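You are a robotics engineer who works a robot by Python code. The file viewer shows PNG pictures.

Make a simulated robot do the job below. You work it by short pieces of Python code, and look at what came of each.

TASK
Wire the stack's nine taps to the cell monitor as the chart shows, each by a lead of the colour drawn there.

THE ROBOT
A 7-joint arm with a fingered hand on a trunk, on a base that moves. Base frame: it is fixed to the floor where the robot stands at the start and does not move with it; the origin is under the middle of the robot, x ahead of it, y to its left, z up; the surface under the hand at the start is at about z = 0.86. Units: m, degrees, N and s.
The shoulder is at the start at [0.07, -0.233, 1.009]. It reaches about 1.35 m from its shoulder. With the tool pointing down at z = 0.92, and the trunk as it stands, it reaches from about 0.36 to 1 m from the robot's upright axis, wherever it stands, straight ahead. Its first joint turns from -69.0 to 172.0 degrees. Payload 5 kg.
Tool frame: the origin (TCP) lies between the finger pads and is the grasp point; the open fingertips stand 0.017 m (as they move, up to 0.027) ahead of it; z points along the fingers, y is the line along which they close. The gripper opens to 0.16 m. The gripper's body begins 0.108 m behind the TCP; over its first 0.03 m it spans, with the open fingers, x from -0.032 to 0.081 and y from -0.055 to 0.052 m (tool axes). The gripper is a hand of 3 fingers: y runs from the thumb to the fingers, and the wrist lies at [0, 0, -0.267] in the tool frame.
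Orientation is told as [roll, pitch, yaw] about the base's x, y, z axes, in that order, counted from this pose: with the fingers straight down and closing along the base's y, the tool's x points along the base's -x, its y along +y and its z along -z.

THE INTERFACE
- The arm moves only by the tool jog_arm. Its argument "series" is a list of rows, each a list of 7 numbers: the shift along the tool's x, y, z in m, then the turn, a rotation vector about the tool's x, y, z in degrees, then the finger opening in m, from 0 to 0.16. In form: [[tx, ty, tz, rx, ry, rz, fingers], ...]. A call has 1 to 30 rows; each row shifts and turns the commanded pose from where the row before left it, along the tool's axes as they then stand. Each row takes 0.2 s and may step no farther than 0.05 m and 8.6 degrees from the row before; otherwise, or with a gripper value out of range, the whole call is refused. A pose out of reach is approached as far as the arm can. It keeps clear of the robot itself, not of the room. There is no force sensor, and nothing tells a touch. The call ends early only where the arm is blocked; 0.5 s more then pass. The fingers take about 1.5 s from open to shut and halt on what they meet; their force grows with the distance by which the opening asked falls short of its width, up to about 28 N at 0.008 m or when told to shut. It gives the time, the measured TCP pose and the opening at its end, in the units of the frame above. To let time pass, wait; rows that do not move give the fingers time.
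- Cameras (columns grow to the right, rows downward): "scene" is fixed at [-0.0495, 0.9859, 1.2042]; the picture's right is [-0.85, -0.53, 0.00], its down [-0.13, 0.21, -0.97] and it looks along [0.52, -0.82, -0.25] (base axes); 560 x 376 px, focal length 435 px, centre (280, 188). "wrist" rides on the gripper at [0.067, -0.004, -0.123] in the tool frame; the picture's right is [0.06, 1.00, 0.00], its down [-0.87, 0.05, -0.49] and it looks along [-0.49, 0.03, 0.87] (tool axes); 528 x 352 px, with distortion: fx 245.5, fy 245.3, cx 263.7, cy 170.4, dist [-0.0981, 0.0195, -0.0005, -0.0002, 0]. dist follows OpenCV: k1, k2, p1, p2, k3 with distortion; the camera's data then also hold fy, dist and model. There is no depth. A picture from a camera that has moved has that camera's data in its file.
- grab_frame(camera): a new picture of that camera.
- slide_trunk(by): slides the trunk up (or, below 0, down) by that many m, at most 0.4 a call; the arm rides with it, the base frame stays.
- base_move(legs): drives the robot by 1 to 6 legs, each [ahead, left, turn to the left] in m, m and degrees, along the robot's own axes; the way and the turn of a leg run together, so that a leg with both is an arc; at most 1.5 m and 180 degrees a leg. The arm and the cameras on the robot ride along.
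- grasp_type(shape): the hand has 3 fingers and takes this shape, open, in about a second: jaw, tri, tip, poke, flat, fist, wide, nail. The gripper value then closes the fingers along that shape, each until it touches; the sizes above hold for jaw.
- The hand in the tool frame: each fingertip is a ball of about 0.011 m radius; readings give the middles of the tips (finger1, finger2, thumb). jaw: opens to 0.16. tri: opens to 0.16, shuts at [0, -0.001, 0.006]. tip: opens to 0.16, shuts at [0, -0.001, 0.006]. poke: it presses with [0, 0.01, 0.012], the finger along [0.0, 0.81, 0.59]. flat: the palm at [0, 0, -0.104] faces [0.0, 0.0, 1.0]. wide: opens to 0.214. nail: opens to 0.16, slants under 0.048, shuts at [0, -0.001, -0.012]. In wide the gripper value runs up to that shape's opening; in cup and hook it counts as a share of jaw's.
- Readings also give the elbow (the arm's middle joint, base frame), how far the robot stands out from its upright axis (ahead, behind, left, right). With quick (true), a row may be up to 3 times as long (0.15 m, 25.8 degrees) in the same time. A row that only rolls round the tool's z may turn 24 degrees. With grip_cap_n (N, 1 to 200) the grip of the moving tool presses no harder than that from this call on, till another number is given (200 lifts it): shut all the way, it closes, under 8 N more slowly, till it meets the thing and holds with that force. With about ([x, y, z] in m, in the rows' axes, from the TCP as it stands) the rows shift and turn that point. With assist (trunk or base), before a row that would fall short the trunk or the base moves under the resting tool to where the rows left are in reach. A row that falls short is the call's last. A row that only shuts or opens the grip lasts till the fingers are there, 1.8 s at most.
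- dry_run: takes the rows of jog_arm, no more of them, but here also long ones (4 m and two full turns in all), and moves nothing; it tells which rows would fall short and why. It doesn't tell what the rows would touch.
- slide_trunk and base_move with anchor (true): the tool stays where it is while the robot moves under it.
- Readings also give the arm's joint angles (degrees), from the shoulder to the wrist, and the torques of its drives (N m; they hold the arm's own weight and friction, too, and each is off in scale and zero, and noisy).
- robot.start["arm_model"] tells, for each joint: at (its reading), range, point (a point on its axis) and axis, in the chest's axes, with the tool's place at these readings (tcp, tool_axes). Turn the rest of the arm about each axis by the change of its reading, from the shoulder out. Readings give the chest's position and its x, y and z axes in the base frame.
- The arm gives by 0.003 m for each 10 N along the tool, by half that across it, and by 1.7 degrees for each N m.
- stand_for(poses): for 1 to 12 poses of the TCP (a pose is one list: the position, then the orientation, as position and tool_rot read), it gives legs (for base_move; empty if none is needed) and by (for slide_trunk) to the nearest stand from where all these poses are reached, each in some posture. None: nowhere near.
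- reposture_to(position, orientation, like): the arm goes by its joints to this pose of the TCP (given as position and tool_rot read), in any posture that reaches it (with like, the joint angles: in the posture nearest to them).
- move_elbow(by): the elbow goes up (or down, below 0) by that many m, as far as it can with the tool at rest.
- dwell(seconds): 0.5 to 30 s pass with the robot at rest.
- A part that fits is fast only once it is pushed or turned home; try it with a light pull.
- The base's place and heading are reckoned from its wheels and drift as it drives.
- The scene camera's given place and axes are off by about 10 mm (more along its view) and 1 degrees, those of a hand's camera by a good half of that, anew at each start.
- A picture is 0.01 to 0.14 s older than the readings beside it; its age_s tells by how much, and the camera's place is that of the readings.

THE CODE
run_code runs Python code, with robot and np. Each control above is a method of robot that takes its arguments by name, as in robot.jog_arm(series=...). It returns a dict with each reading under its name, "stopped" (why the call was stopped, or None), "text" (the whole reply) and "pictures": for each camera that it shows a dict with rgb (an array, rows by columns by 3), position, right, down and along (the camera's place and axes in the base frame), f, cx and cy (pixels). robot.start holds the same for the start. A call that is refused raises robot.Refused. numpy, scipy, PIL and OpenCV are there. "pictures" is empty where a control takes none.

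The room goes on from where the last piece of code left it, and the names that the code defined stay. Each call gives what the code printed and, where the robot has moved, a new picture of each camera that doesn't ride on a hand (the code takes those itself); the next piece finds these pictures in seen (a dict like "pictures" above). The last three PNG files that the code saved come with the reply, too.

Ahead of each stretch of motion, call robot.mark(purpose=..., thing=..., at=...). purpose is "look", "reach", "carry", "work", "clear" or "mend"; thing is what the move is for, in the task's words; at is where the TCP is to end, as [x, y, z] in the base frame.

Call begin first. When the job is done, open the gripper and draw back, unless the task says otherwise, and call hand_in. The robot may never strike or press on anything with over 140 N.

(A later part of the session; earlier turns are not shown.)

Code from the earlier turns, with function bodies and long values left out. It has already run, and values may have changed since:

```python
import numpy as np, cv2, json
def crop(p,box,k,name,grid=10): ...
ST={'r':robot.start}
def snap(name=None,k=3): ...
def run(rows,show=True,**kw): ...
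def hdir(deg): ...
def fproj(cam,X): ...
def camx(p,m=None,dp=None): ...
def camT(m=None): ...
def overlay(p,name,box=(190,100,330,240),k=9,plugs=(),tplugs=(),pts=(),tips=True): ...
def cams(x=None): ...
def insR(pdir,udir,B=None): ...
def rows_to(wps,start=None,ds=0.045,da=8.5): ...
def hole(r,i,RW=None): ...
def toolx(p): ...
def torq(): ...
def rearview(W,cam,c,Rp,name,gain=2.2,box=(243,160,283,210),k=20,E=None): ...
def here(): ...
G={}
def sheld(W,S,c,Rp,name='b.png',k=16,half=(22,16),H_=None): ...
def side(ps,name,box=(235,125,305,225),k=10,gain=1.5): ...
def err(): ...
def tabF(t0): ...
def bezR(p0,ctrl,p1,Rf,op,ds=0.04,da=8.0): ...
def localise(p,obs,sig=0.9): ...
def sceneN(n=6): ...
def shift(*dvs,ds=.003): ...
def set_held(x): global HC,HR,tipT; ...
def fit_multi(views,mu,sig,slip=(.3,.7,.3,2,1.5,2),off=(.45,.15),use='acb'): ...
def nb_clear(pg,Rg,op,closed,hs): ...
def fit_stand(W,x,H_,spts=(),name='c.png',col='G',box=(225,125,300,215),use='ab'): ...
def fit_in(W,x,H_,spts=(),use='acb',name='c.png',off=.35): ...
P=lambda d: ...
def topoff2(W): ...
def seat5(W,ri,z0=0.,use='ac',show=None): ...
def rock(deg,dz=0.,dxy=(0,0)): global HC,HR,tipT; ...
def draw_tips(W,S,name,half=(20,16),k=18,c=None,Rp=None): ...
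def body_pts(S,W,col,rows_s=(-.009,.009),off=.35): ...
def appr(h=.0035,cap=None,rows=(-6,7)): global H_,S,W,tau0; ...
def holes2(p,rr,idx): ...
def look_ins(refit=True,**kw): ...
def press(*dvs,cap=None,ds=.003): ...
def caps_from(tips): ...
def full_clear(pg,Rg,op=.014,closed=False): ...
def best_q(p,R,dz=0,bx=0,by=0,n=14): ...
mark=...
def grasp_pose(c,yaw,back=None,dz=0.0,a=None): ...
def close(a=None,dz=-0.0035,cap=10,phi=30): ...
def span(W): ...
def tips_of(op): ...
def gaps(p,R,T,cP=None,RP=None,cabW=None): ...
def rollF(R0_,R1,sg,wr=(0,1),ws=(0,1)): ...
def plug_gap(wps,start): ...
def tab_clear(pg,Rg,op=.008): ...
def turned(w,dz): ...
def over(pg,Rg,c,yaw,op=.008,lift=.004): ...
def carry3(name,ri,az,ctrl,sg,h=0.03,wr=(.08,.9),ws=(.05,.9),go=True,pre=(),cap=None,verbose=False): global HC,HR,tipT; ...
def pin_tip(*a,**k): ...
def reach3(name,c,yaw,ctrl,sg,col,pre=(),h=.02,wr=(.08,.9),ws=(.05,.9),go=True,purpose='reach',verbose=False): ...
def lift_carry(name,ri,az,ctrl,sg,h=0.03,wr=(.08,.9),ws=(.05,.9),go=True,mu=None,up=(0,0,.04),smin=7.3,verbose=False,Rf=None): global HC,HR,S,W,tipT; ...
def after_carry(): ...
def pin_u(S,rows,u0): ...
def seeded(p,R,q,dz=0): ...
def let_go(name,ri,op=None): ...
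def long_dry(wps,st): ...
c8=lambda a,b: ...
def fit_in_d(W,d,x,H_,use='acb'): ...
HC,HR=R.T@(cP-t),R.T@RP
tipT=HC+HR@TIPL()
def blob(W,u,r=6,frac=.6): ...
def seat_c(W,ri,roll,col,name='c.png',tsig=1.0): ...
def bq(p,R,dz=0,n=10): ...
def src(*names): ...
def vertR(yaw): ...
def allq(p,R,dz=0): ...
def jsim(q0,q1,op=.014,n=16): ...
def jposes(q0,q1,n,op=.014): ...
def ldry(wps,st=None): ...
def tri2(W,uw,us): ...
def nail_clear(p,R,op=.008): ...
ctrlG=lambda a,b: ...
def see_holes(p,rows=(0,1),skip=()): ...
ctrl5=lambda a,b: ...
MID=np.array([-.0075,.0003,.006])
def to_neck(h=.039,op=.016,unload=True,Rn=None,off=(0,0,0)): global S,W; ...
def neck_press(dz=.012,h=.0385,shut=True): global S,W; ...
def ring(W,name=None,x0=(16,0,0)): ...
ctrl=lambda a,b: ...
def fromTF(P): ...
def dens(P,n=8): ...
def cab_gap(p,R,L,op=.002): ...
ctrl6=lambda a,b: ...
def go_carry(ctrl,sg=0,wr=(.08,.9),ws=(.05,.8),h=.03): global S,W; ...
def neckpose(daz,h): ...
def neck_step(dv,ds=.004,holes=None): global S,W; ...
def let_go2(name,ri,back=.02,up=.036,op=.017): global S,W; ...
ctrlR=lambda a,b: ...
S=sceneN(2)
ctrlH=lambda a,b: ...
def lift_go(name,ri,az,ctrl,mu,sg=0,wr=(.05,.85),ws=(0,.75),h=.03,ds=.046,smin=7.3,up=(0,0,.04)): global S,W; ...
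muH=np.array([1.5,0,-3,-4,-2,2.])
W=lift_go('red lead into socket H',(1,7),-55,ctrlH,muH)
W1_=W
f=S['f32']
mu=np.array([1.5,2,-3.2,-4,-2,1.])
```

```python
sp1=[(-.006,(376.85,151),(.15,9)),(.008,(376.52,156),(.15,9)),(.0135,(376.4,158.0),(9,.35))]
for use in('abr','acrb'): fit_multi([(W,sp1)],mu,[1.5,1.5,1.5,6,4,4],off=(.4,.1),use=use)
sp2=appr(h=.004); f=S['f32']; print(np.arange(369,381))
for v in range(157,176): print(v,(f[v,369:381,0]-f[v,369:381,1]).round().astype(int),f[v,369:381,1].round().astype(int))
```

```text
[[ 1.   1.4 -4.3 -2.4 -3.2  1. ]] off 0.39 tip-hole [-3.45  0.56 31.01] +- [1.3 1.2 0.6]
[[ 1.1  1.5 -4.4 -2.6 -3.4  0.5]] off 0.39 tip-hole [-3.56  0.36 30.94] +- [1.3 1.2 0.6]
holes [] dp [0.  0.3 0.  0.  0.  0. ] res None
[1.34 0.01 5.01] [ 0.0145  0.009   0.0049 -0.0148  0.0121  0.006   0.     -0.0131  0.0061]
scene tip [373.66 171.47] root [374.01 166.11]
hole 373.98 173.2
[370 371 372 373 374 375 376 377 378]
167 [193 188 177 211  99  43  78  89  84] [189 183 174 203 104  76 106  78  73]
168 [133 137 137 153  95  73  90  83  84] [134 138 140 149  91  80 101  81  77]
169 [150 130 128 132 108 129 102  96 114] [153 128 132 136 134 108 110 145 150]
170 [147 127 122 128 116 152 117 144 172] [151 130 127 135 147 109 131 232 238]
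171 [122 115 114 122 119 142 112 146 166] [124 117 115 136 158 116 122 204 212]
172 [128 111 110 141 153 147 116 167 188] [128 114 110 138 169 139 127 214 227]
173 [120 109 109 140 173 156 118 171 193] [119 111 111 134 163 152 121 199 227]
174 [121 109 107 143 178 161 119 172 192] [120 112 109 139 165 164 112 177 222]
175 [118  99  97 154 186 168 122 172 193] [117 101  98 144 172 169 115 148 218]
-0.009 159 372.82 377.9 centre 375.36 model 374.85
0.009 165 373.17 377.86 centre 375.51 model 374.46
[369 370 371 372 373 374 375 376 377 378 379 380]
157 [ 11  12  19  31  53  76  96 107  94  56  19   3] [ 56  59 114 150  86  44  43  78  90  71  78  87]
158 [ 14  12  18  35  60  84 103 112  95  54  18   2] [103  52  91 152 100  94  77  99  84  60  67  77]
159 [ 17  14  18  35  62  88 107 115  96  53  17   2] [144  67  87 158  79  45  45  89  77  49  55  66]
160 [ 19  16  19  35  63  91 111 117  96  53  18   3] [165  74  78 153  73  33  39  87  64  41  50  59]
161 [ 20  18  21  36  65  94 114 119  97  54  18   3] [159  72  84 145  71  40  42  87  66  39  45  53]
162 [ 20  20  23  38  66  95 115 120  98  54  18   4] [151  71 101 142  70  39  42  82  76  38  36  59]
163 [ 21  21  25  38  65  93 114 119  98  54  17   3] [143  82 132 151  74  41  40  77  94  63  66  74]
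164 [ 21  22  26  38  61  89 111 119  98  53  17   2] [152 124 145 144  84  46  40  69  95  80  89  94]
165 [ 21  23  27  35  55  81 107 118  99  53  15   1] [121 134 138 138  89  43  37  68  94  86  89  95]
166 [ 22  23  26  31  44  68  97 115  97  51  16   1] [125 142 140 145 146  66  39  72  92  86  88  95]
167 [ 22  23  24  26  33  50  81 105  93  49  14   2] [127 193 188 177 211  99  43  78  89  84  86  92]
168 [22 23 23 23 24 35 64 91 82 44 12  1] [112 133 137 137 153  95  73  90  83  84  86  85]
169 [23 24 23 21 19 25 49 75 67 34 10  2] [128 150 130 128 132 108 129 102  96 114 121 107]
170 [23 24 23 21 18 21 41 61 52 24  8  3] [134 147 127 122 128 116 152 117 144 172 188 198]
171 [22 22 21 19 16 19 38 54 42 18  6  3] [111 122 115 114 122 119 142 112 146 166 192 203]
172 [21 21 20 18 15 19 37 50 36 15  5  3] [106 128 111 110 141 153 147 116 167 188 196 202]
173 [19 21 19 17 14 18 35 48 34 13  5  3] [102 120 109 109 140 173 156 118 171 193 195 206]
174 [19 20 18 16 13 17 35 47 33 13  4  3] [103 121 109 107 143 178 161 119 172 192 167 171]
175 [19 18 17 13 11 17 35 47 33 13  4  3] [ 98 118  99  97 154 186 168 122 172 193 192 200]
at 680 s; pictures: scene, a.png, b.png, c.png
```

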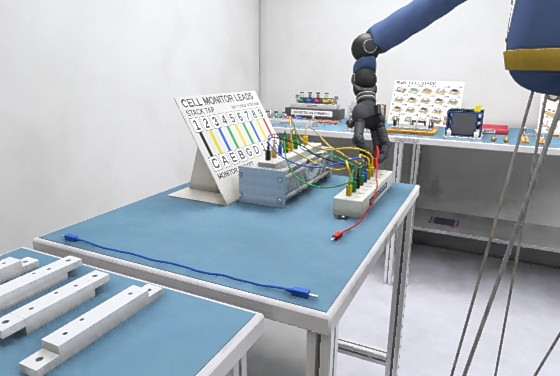

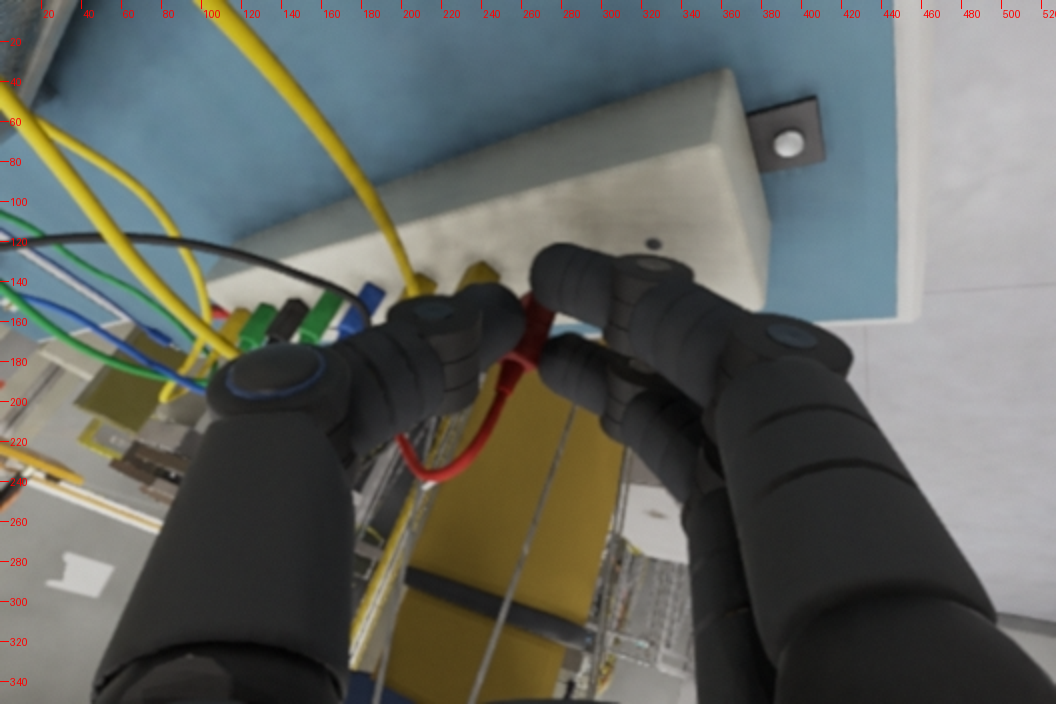

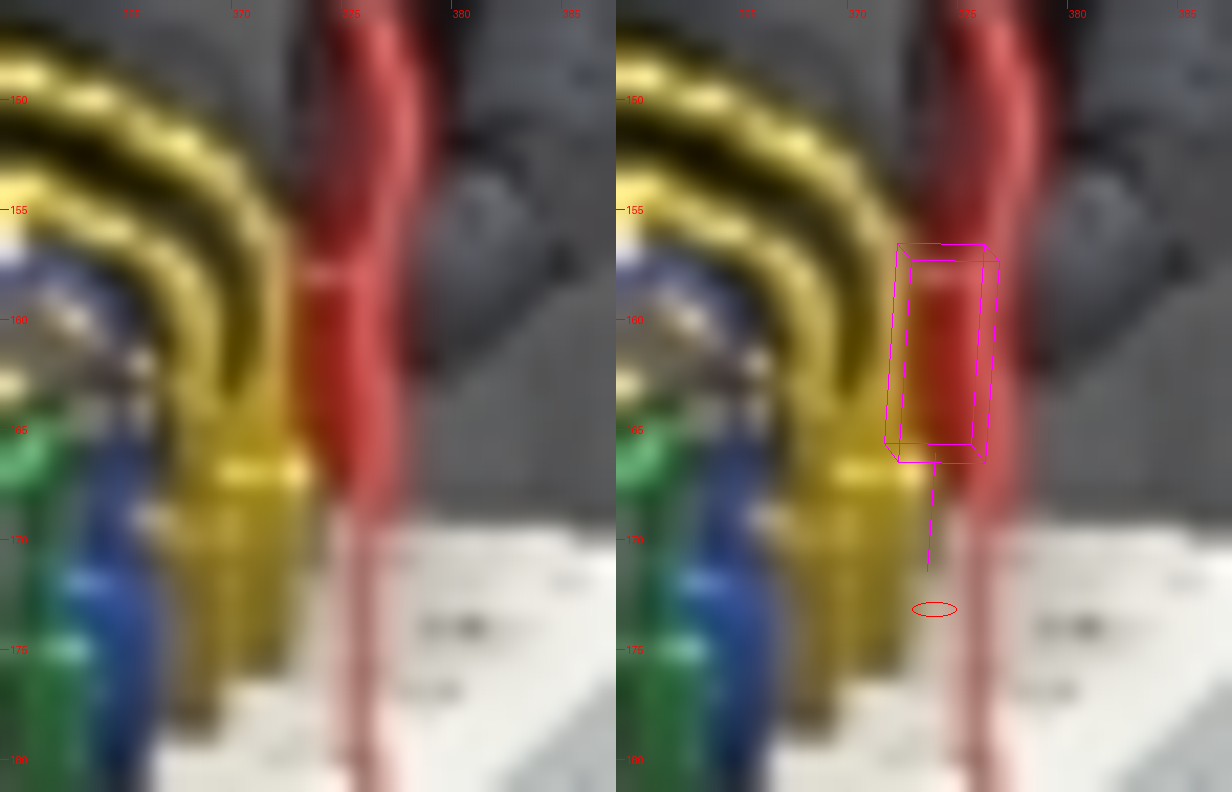

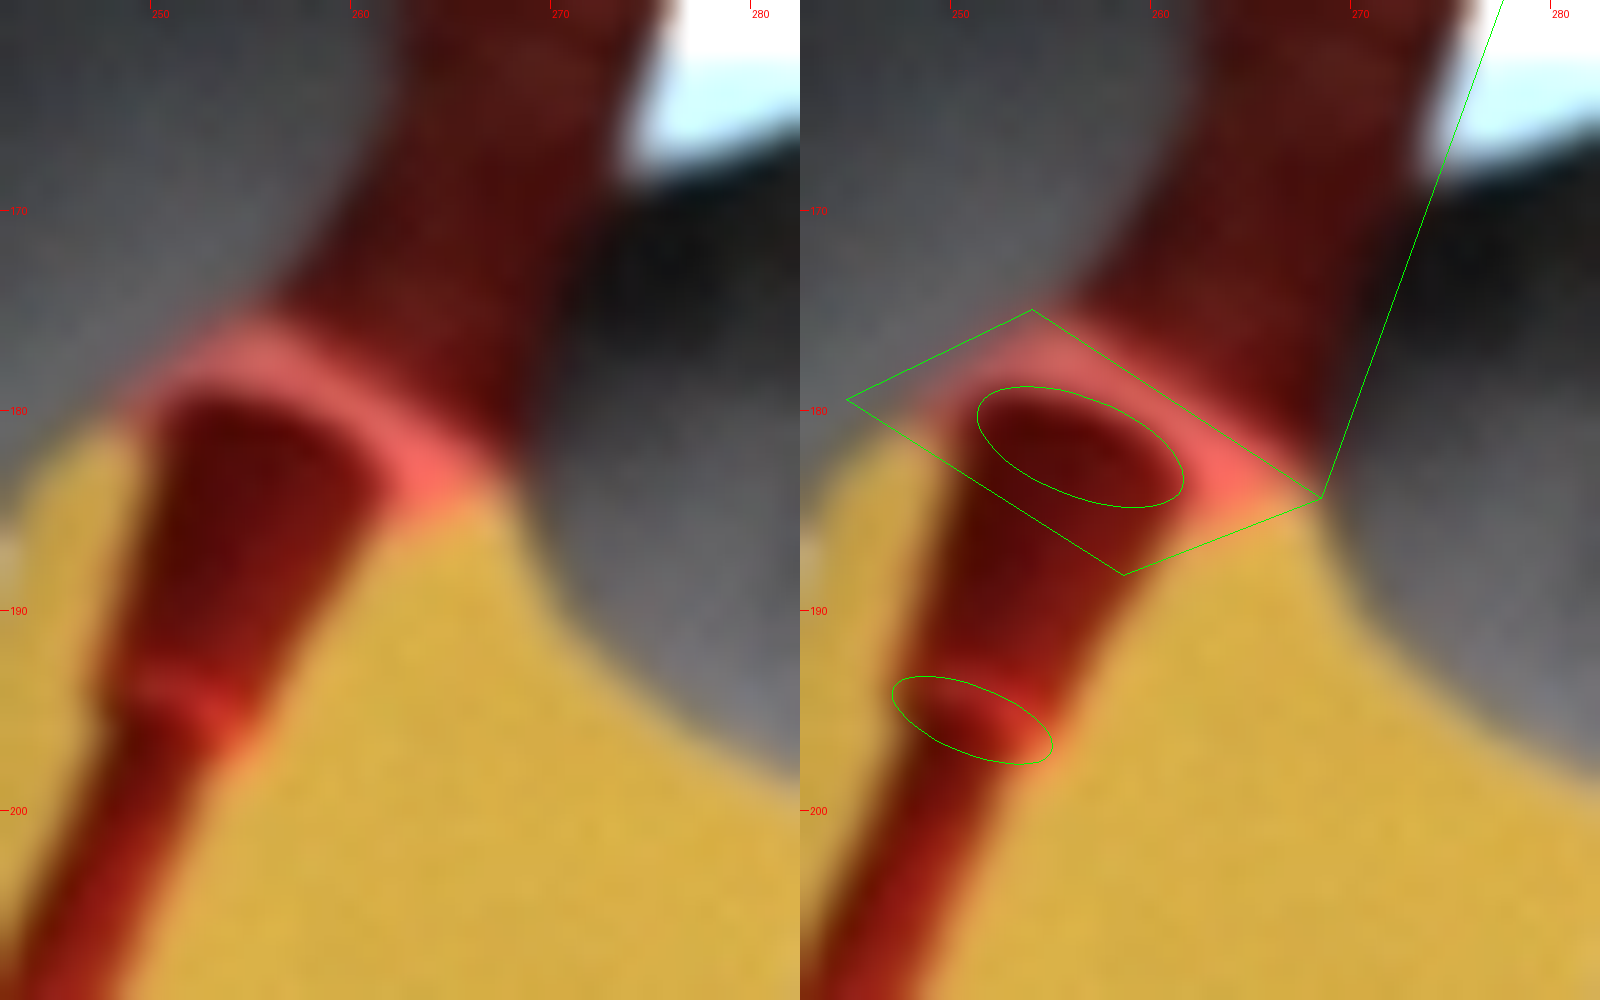

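```python
import time
b=blob(W,(326,121),4); print(b)
localise(W,[(1,8,W,b)])
fit_multi([(W1_,sp1),(W,[(.026,(374.0,171),(.25,9))])],mu,[1.5,1.5,1.5,6,4,4],off=(.4,.1),use='acrb')
print((err()*1e3).round(2))
sheld(W,S,HC,HR,half=(14,18),k=22,H_=G['H']); rearview(W,camT(),HC,HR,'c.png',2.0)
overlay(W,'a.png') if False else None
from PIL import Image
Image.fromarray(W['rgb']).resize((1056,704)).save('a.png')
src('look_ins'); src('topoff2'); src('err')
```

```text
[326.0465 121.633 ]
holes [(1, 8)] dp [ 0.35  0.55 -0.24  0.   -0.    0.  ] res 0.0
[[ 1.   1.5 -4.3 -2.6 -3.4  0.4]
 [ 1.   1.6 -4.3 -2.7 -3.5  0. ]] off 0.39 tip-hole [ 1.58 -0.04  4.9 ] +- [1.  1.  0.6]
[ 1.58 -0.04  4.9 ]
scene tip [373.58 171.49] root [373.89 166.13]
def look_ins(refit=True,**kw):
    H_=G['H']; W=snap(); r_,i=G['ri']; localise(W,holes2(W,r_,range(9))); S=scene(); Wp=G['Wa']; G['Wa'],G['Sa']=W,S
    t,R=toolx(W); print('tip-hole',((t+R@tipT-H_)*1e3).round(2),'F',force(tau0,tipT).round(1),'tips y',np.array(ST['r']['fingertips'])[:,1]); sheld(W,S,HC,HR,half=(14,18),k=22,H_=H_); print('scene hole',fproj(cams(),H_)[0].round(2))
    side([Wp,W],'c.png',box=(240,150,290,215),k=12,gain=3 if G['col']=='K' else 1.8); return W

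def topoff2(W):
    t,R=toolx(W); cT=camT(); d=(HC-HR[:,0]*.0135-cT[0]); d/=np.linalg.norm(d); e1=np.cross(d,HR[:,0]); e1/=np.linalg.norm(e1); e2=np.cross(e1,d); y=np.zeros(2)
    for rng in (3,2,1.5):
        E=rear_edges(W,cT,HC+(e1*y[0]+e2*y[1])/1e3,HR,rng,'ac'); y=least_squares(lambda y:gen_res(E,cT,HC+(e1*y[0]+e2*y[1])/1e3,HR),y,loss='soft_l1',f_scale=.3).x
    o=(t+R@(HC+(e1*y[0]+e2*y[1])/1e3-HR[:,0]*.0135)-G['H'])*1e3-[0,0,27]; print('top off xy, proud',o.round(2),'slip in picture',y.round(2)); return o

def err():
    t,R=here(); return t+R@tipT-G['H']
at 680 s; pictures: b.png, c.png, a.png
```

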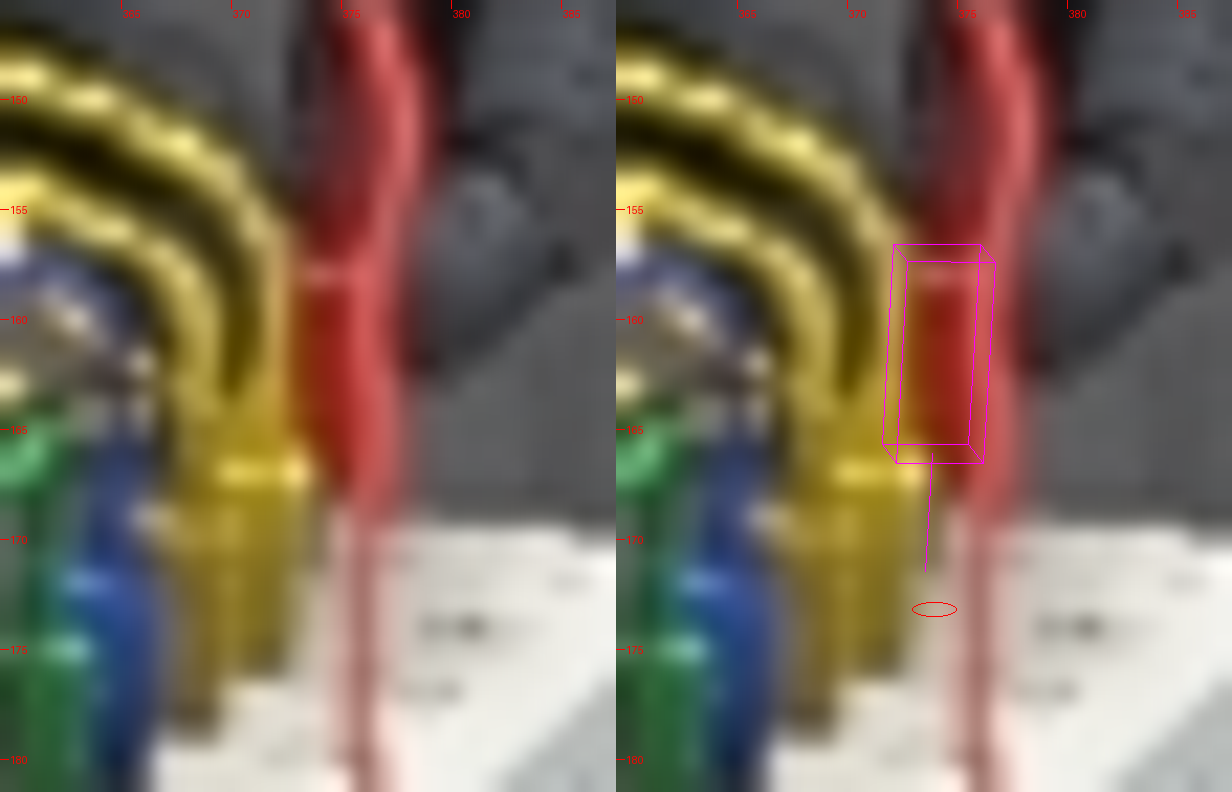

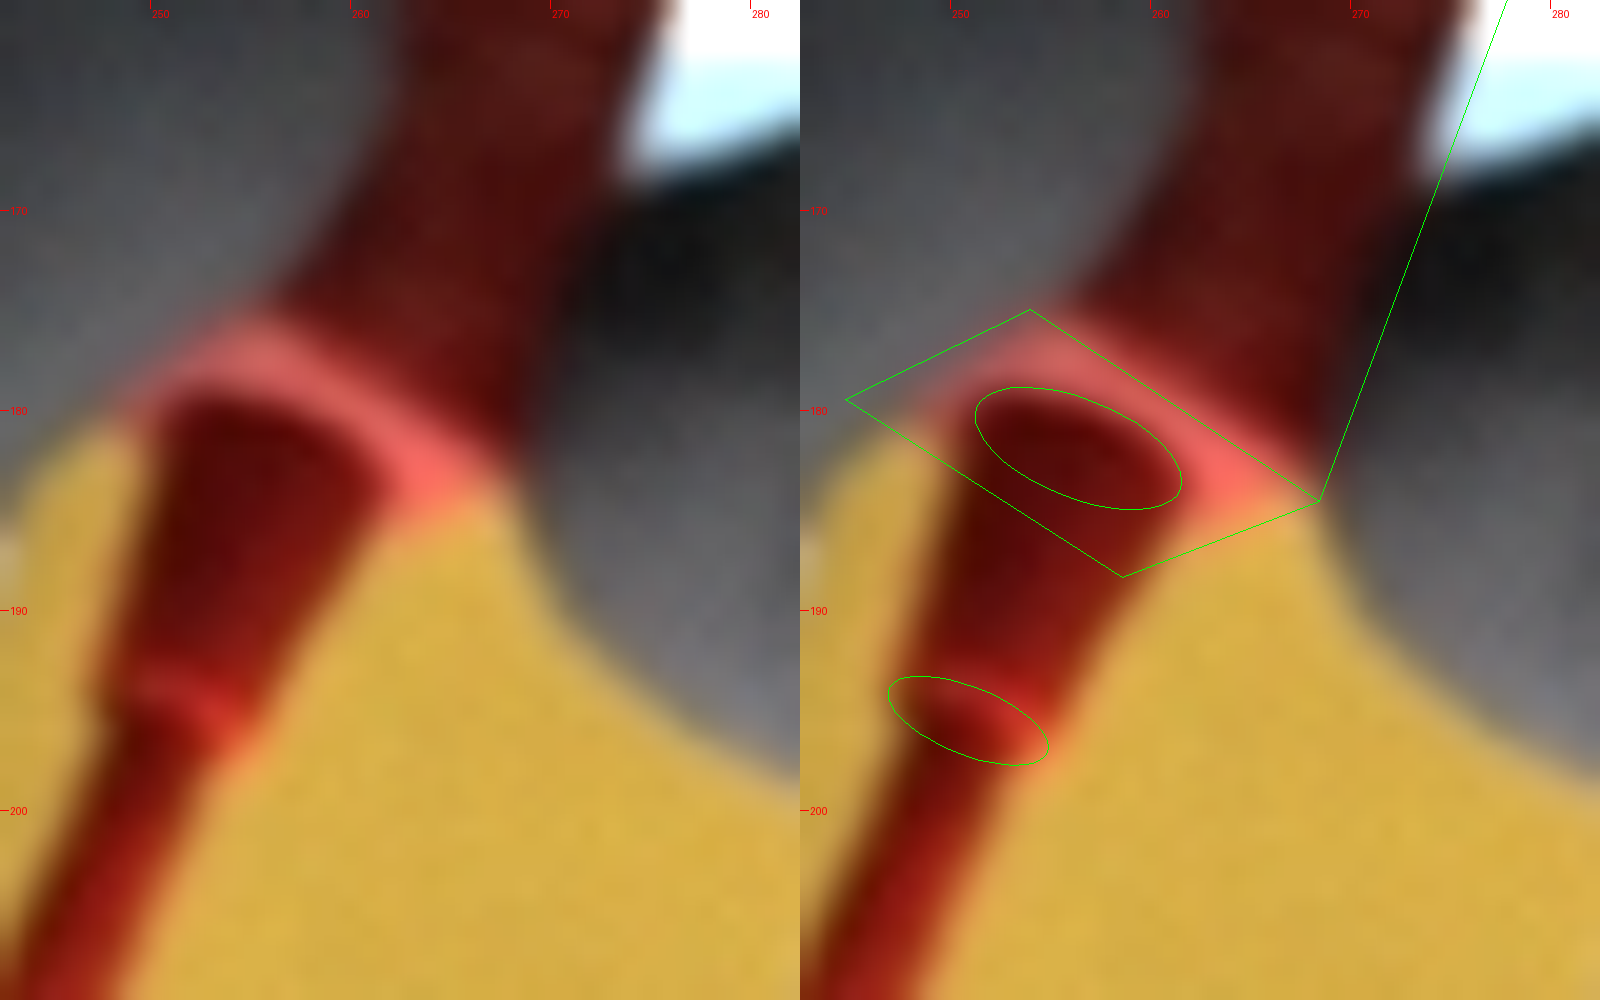

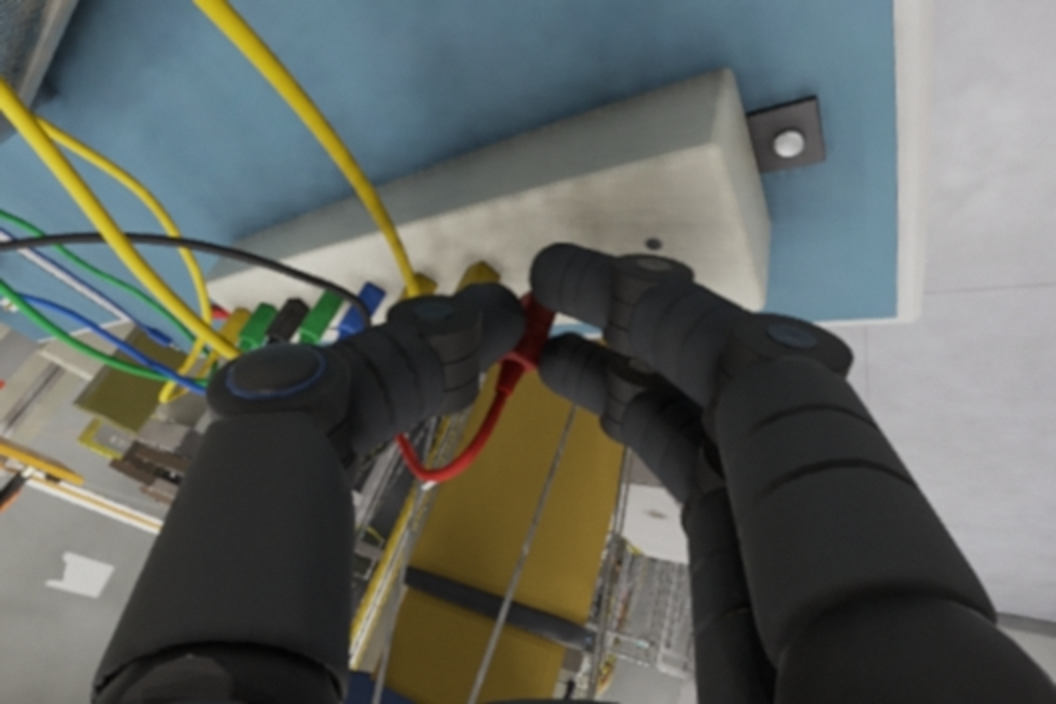

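```python
mark('work','red lead into socket H',here()[0]+[0,0,-.012])
tau0=torq(); W=shift([-1.5,0.04,-3.4],[0,0,-5.7])
```

```text
holes [] dp [0.  0.3 0.  0.  0.  0. ] res None
tip-hole [-2.12 -0.02 -4.27] F [ 0.2 -0.6  1.9] tips y [ 0.009   0.0121 -0.0131]
scene tip [374.58 174.72] root [374.89 169.38]
scene hole [373.98 173.2 ]
at 681 s; pictures: scene, b.png, c.png
```

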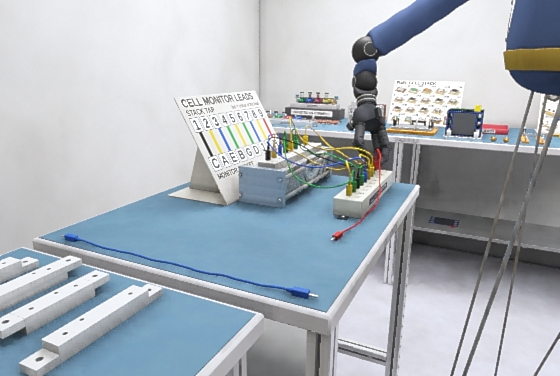

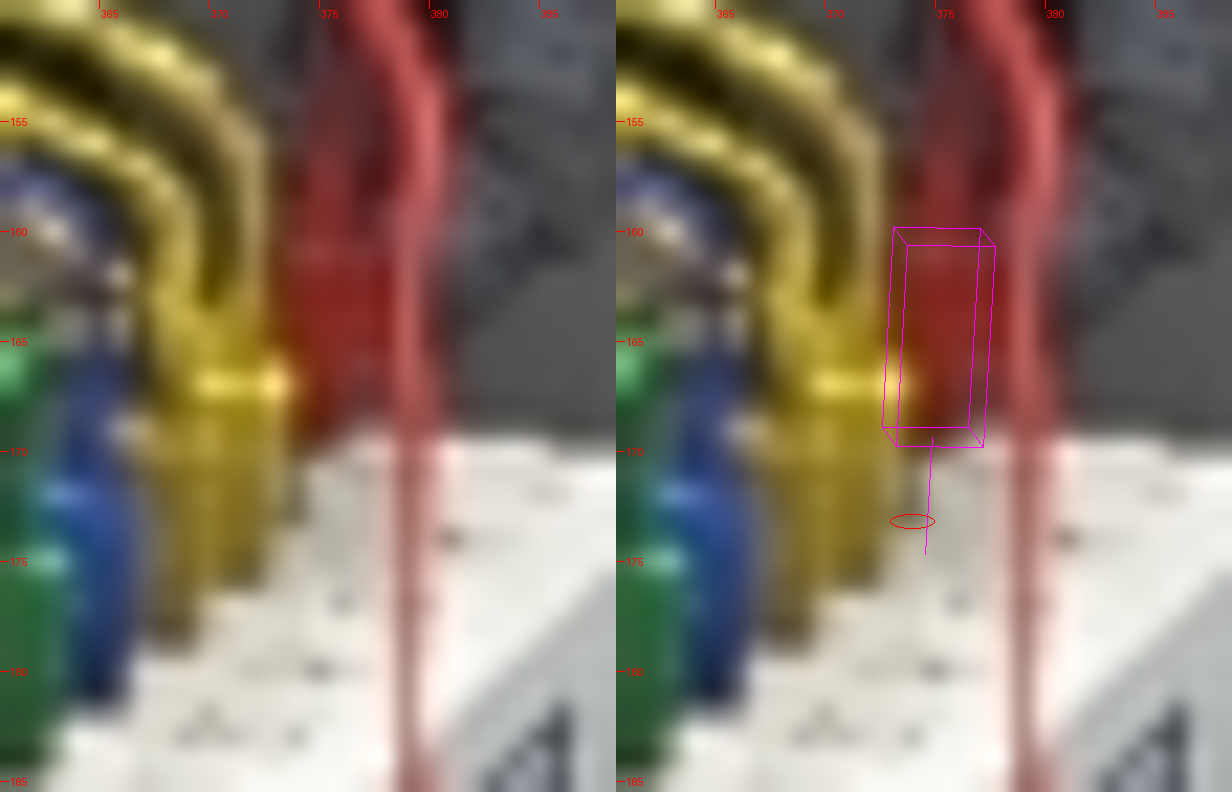

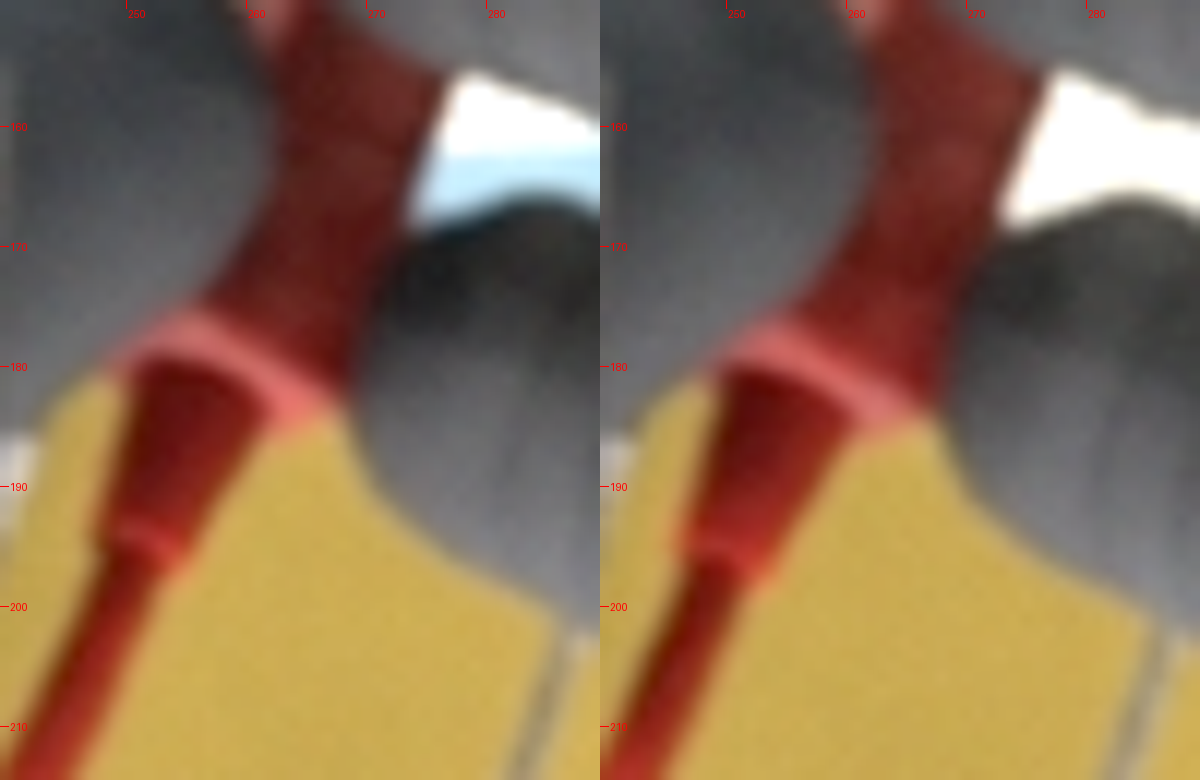

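```python
print(fproj(camx(W),hole(1,8))[0]); b=blob(W,tuple(fproj(camx(W),hole(1,8))[0]),4); print(b)
localise(W,[(1,8,W,b)]); o=topoff2(W); t,R=toolx(W); print(((t+R@tipT-G['H'])*1e3).round(2), (R@HR[:,0]).round(3))
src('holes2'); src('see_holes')
```

```text
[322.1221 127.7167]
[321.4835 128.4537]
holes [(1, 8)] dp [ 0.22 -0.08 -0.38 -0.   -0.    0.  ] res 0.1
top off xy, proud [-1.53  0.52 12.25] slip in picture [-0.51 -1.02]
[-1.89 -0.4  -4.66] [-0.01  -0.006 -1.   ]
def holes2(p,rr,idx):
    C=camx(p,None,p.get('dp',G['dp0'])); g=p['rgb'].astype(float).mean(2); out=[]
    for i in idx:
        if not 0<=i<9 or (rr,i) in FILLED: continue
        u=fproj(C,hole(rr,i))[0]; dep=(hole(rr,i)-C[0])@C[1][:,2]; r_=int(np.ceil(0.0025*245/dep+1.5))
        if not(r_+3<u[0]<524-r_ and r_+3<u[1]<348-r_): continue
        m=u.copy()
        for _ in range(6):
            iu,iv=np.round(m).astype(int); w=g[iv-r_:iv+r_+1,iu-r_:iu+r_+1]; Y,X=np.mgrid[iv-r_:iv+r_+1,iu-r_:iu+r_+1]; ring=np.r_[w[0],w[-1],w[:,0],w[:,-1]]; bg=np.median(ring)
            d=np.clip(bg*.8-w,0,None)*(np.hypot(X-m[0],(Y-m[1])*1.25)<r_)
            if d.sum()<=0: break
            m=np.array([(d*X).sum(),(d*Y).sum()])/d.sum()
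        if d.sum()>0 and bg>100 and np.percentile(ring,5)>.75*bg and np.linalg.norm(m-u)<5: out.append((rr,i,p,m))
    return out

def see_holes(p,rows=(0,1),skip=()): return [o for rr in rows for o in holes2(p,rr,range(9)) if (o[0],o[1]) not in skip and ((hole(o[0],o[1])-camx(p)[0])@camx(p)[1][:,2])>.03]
at 681 s; pictures: none, as the robot has not moved
```

```python
def locJ(W):
    b=blob(W,tuple(fproj(camx(W,None,G['dp0']),hole(1,8))[0]),4); localise(W,[(1,8,W,b)])
W,o=press([1.2,-0.3,-3],[0,0,-8.5],cap=200); locJ(W); o=topoff2(W); t,R=toolx(W); print(((t+np.array(ST['r']['fingertips'])@R.T-G['H'])*1e3).round(1))
```

```text
holes [] dp [0.  0.3 0.  0.  0.  0. ] res None
tip-hole [  1.38  -0.4  -12.26] F [-3.5 -1.6 12.8] tips y [ 0.0012  0.0121 -0.01  ]
scene tip [373.3  177.19] root [373.58 171.86]
scene hole [373.98 173.2 ]
top off xy, proud [ 1.01 -0.35  5.28] slip in picture [ 0.75 -1.71]
holes [(1, 8)] dp [-0.55 -1.8  -0.42 -0.    0.    0.  ] res 0.2
top off xy, proud [ 0.46 -2.45  4.86] slip in picture [ 0.75 -1.71]
[[ 24.3 -15.4  15.8]
 [ -6.6 -14.7  23.7]
 [ 16.9  -1.7  25.8]]
at 683 s; pictures: scene, b.png, c.png
```

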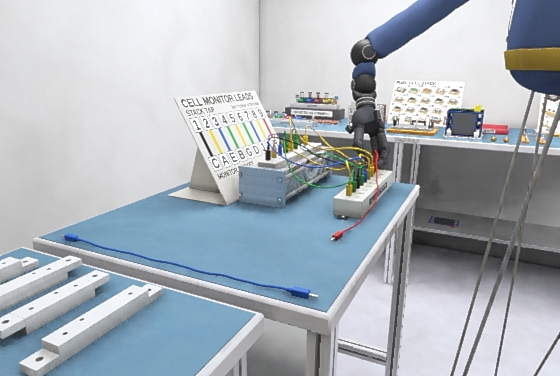

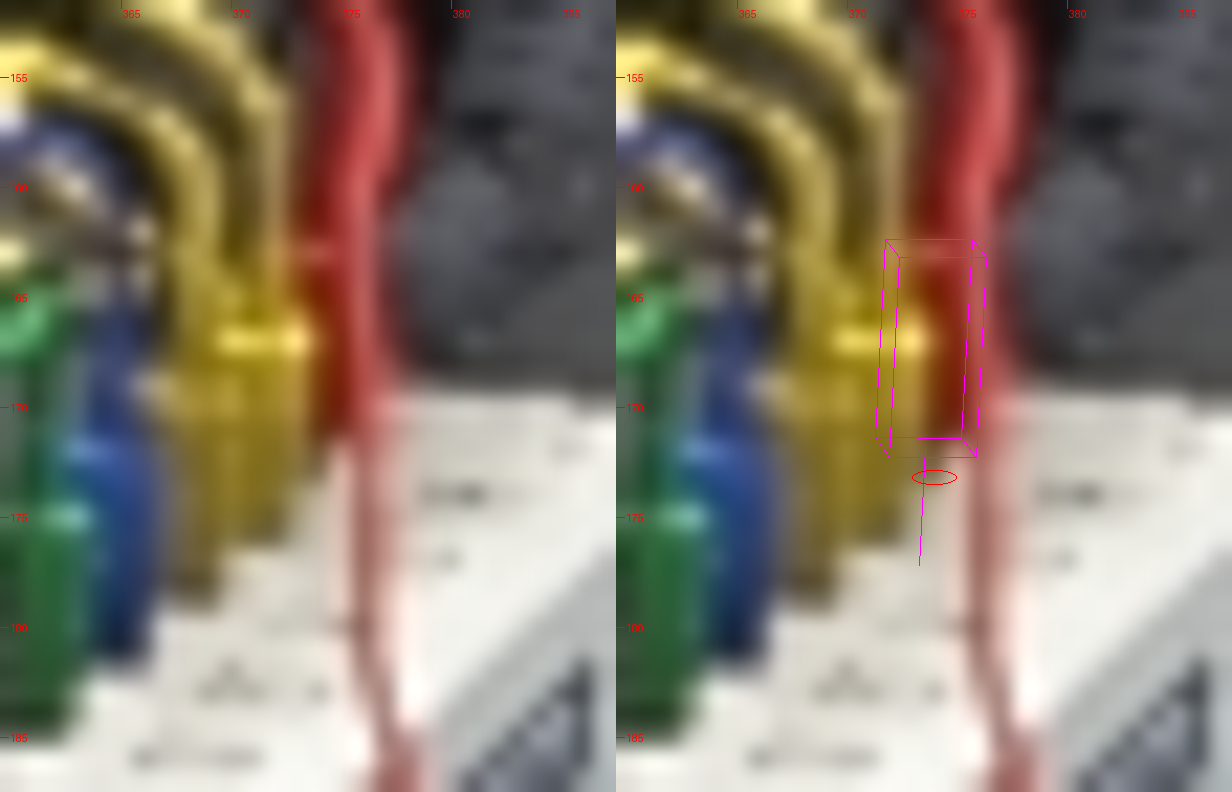

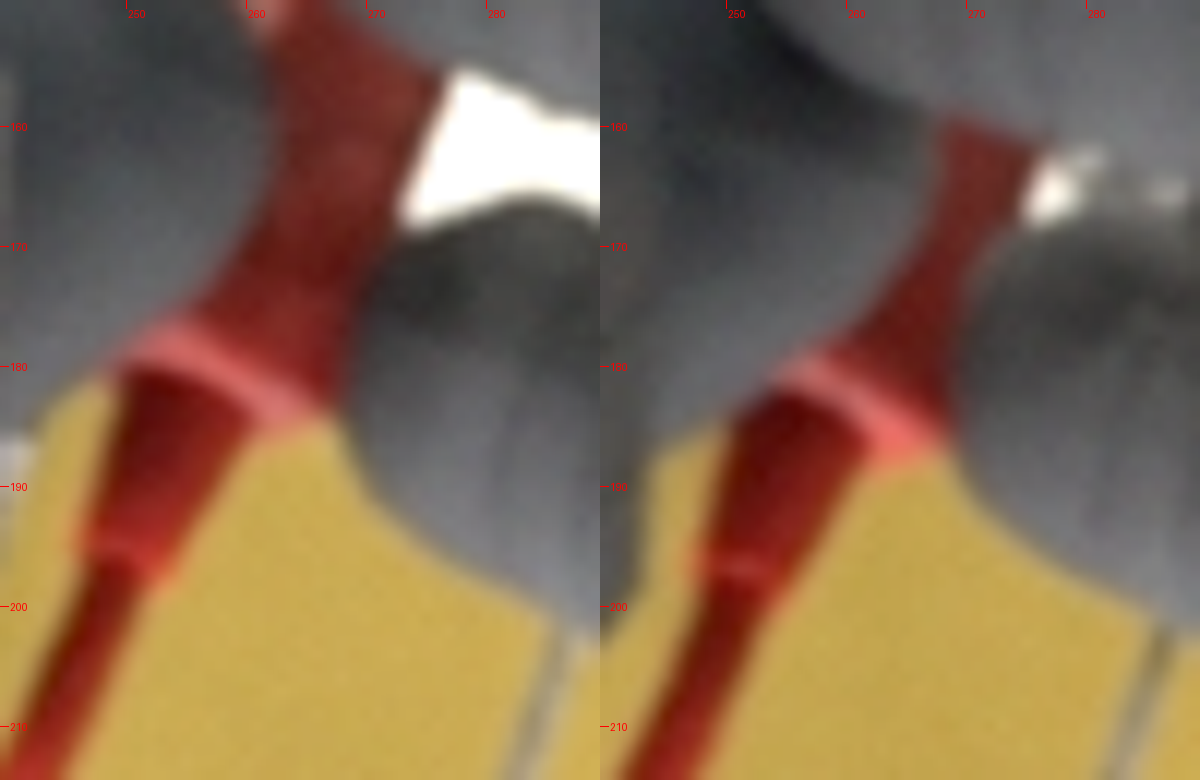

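```python
print(R.round(2)); print(np.array(ST['r']['fingertips'])*1e3, ST['r']['opening']); print(HC*1e3,HR.round(2),MID, tipT)
Image.fromarray(W['rgb']).resize((1056,704)).save('a.png')
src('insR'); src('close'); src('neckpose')
```

```text
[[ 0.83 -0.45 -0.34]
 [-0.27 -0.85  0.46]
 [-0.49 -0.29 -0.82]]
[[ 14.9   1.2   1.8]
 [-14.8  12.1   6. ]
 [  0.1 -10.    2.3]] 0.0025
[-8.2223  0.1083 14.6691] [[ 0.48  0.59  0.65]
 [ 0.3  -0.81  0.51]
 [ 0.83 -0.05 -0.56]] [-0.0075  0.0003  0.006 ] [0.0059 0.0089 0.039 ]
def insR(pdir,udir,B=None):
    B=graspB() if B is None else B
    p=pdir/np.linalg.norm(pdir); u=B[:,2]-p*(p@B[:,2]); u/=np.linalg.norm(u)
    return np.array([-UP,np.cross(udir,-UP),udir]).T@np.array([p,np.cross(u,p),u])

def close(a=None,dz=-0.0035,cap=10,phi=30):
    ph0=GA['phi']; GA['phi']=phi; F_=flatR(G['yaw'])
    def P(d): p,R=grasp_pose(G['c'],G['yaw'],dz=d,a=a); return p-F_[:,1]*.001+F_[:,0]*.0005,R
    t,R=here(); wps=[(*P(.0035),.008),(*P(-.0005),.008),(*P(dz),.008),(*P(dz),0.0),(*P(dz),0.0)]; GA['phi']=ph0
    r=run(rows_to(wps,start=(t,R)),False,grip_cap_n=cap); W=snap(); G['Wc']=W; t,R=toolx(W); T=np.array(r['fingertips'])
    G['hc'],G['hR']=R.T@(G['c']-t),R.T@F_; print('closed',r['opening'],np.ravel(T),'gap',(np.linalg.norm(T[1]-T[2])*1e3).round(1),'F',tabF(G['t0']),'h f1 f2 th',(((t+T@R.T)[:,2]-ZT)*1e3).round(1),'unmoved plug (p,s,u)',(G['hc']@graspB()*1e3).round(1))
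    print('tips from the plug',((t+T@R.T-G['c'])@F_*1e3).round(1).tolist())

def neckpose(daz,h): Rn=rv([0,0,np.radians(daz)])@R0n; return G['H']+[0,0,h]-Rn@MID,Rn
at 683 s; pictures: a.png
```

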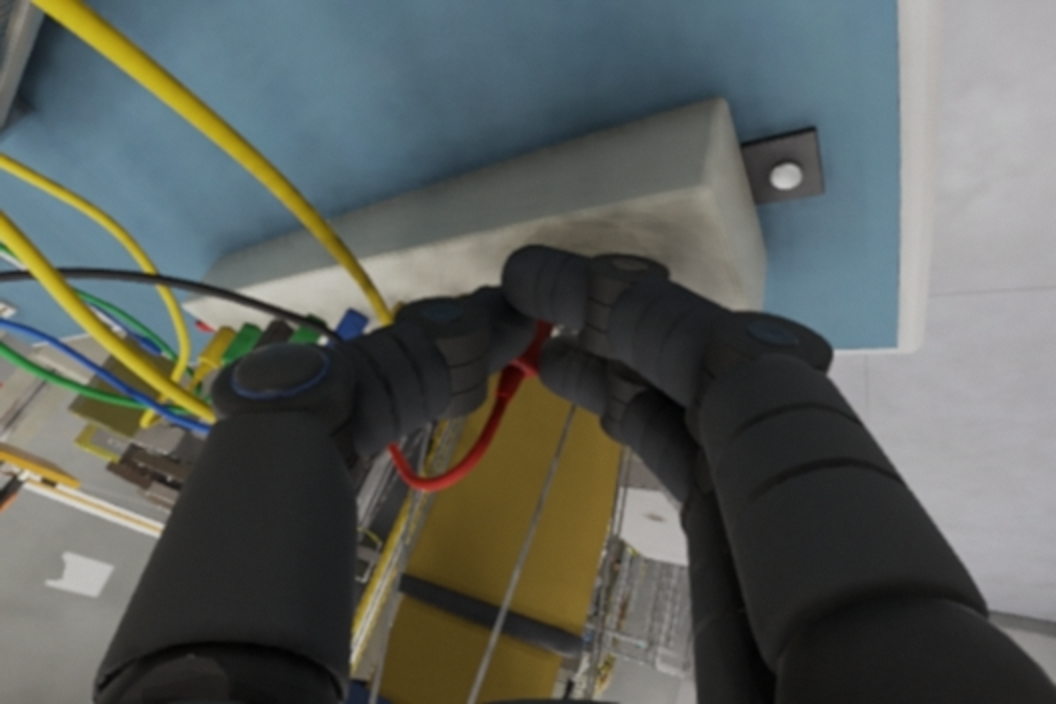

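```python
W,o=press([-0.6,-0.2,-3],[0,0,-5.3]); t,R=toolx(W); print(((t+np.array(ST['r']['fingertips'])@R.T-G['H'])*1e3).round(1), np.array(ST['r']['fingertips'])*1e3)
```

```text
holes [] dp [0.  0.3 0.  0.  0.  0. ] res None
tip-hole [  1.19   0.22 -18.34] F [-4.  -2.1 22.3] tips y [-0.0006  0.0121 -0.01  ]
scene tip [373.15 179.25] root [373.43 173.94]
scene hole [373.98 173.2 ]
top off xy, proud [-79.4   61.66 205.92] slip in picture [   0.96 -231.78]
[[ 25.7 -11.6  11.5]
 [ -6.3 -12.   18.1]
 [ 17.2   1.   20.2]] [[ 14.8  -0.6   0.8]
 [-14.8  12.1   6. ]
 [  0.1 -10.    2.3]]
at 684 s; pictures: scene, b.png, c.png
```

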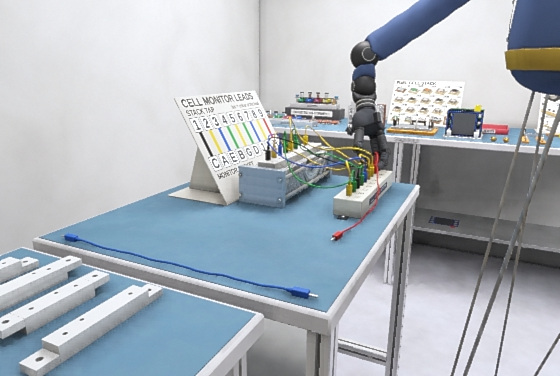

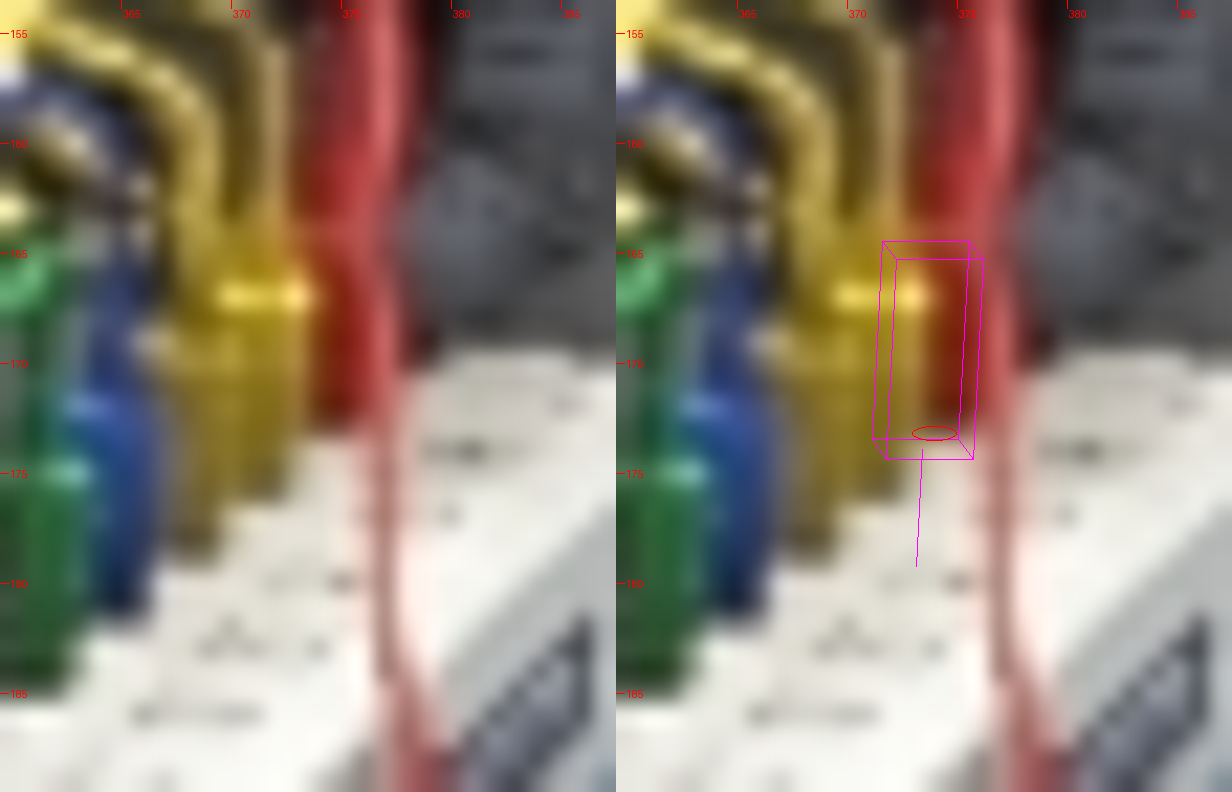

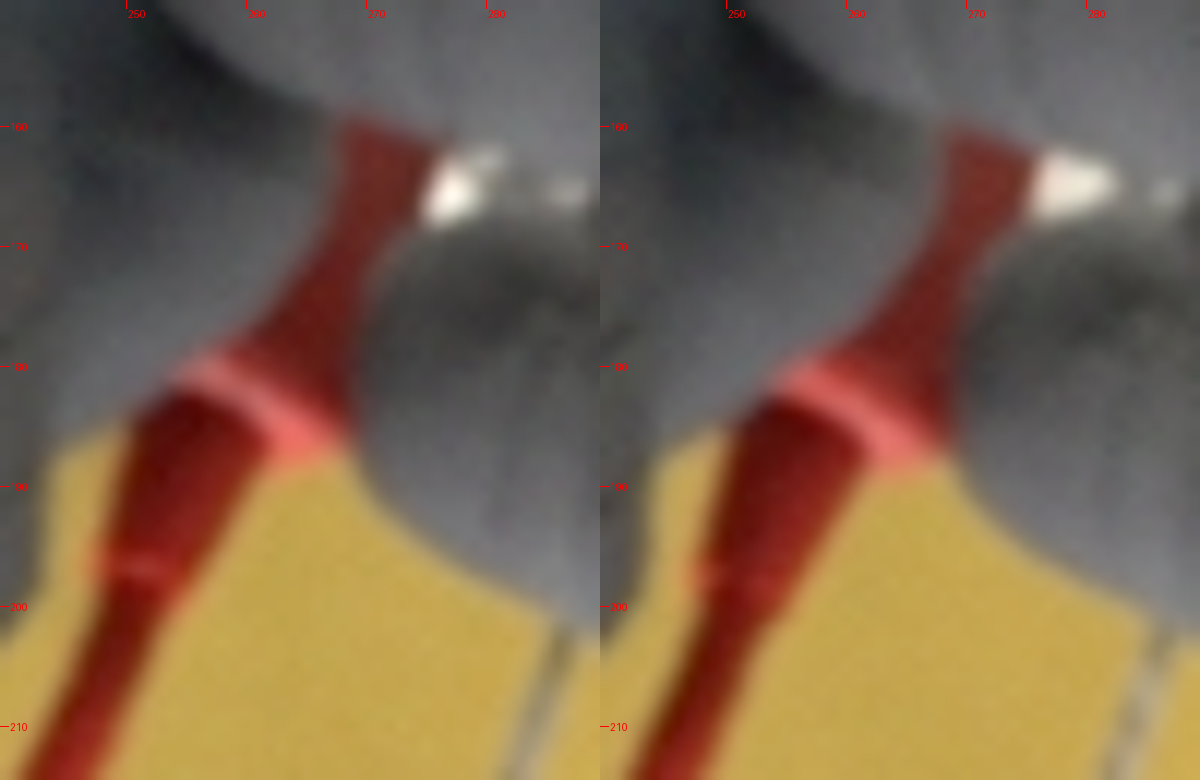

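```python
S=sceneN(6); f=S['f32']
for i in (4,5,6,7):
    H_=hole(1,i); d=(cams()[0]-H_); d[2]=0; d/=np.linalg.norm(d)
    print(i,fproj(cams(),H_+d*.0055)[0].round(2),fproj(cams(),H_+d*.0055+[0,0,.027])[0].round(2))
print(np.arange(366,379))
for v in range(160,182): print(v,f[v,366:379,0].round().astype(int),f[v,366:379,1].round().astype(int))
crop(S,(358,155,384,185),34,'a.png',grid=5)
```

```text
4 [364.03 182.1 ] [364.64 172.33]
5 [367.51 179.13] [368.12 169.6 ]
6 [370.81 176.31] [371.43 167.01]
7 [373.95 173.64] [374.58 164.55]
[366 367 368 369 370 371 372 373 374 375 376 377 378]
160 [ 45  84 145 176  95 100 158 110 112 142 166 199 116] [ 37  67 122 153  76  79 128  64  41  48  61 100  50]
161 [ 72  76 153 185 100 108 158 110 123 159 181 181 104] [ 62  58 130 162  80  85 125  58  41  54  70  84  44]
162 [138 100 158 175  96 119 164 114 123 159 184 162 105] [125  82 136 153  75  94 128  57  36  50  73  72  56]
163 [ 95 117 178 166 104 144 180 129 129 160 184 149 119] [ 83 100 156 143  81 116 140  68  40  54  80  72  81]
164 [133  96 159 175 145 158 179 163 157 174 182 146 117] [124  81 138 151 120 128 136  98  68  71  84  77  86]
165 [ 94  76 147 157 156 154 174 164 147 160 174 138 108] [ 90  64 128 134 131 124 132 102  61  59  78  69  76]
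166 [ 49  60 125 148 172 163 178 202 146 137 166 149 103] [ 51  52 108 125 146 134 142 150  70  41  68  73  64]
167 [ 46  69 106 145 228 223 214 255 168 128 157 168 106] [ 50  61  90 124 203 197 185 216 101  36  57  85  60]
168 [ 85 110 112 125 154 162 169 190 136 125 154 186 111] [ 85  98  93 103 130 137 141 151  73  36  52  95  56]
169 [142 172 146 147 170 150 160 171 124 120 153 194 106] [138 157 126 124 146 124 132 133  63  32  49  99  48]
170 [102 144 157 159 172 154 156 170 123 122 154 191 121] [ 98 128 136 135 148 129 130 132  62  34  50  96  63]
171 [ 73 105 125 136 144 138 138 151 117 118 153 189 181] [ 75  94 106 114 121 114 111 114  58  34  53 100 127]
172 [ 72 103 114 133 146 131 131 143 105 103 148 184 202] [ 81  97  98 112 125 110 106 110  54  32  60 104 154]
173 [ 66  96 116 128 137 125 128 140 122 130 172 179 206] [ 81  95 102 108 117 104 107 114  88  80 104 111 165]
174 [ 56  95 120 128 136 124 129 170 205 212 207 182 212] [ 74  96 107 110 116 105 111 153 186 183 158 126 176]
175 [ 52  94 118 121 131 115 115 174 213 226 208 173 207] [ 69  94 106 103 113  98 101 164 203 208 169 122 173]
176 [ 52  89 108 114 138 126 129 190 216 234 223 178 216] [ 68  89  96  98 123 114 119 182 210 220 188 129 182]
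177 [ 52  87 103 118 184 220 219 224 225 233 208 170 216] [ 63  85  92 104 172 211 213 220 220 220 175 125 183]
178 [ 50  84  88 106 181 219 228 229 230 243 232 182 242] [ 60  82  78  96 172 213 224 226 225 231 201 140 213]
179 [ 61 134 136 146 205 221 224 218 221 235 230 183 255] [ 68 132 128 138 199 216 220 215 217 225 203 144 230]
180 [ 86 207 220 222 230 222 207 214 214 182 207 178 255] [ 91 205 216 217 225 219 204 211 210 172 182 142 233]
181 [ 95 206 223 225 224 227 225 232 238 239 240 182 255] [ 96 204 220 222 221 225 222 230 236 230 216 147 230]
at 684 s; pictures: a.png
```

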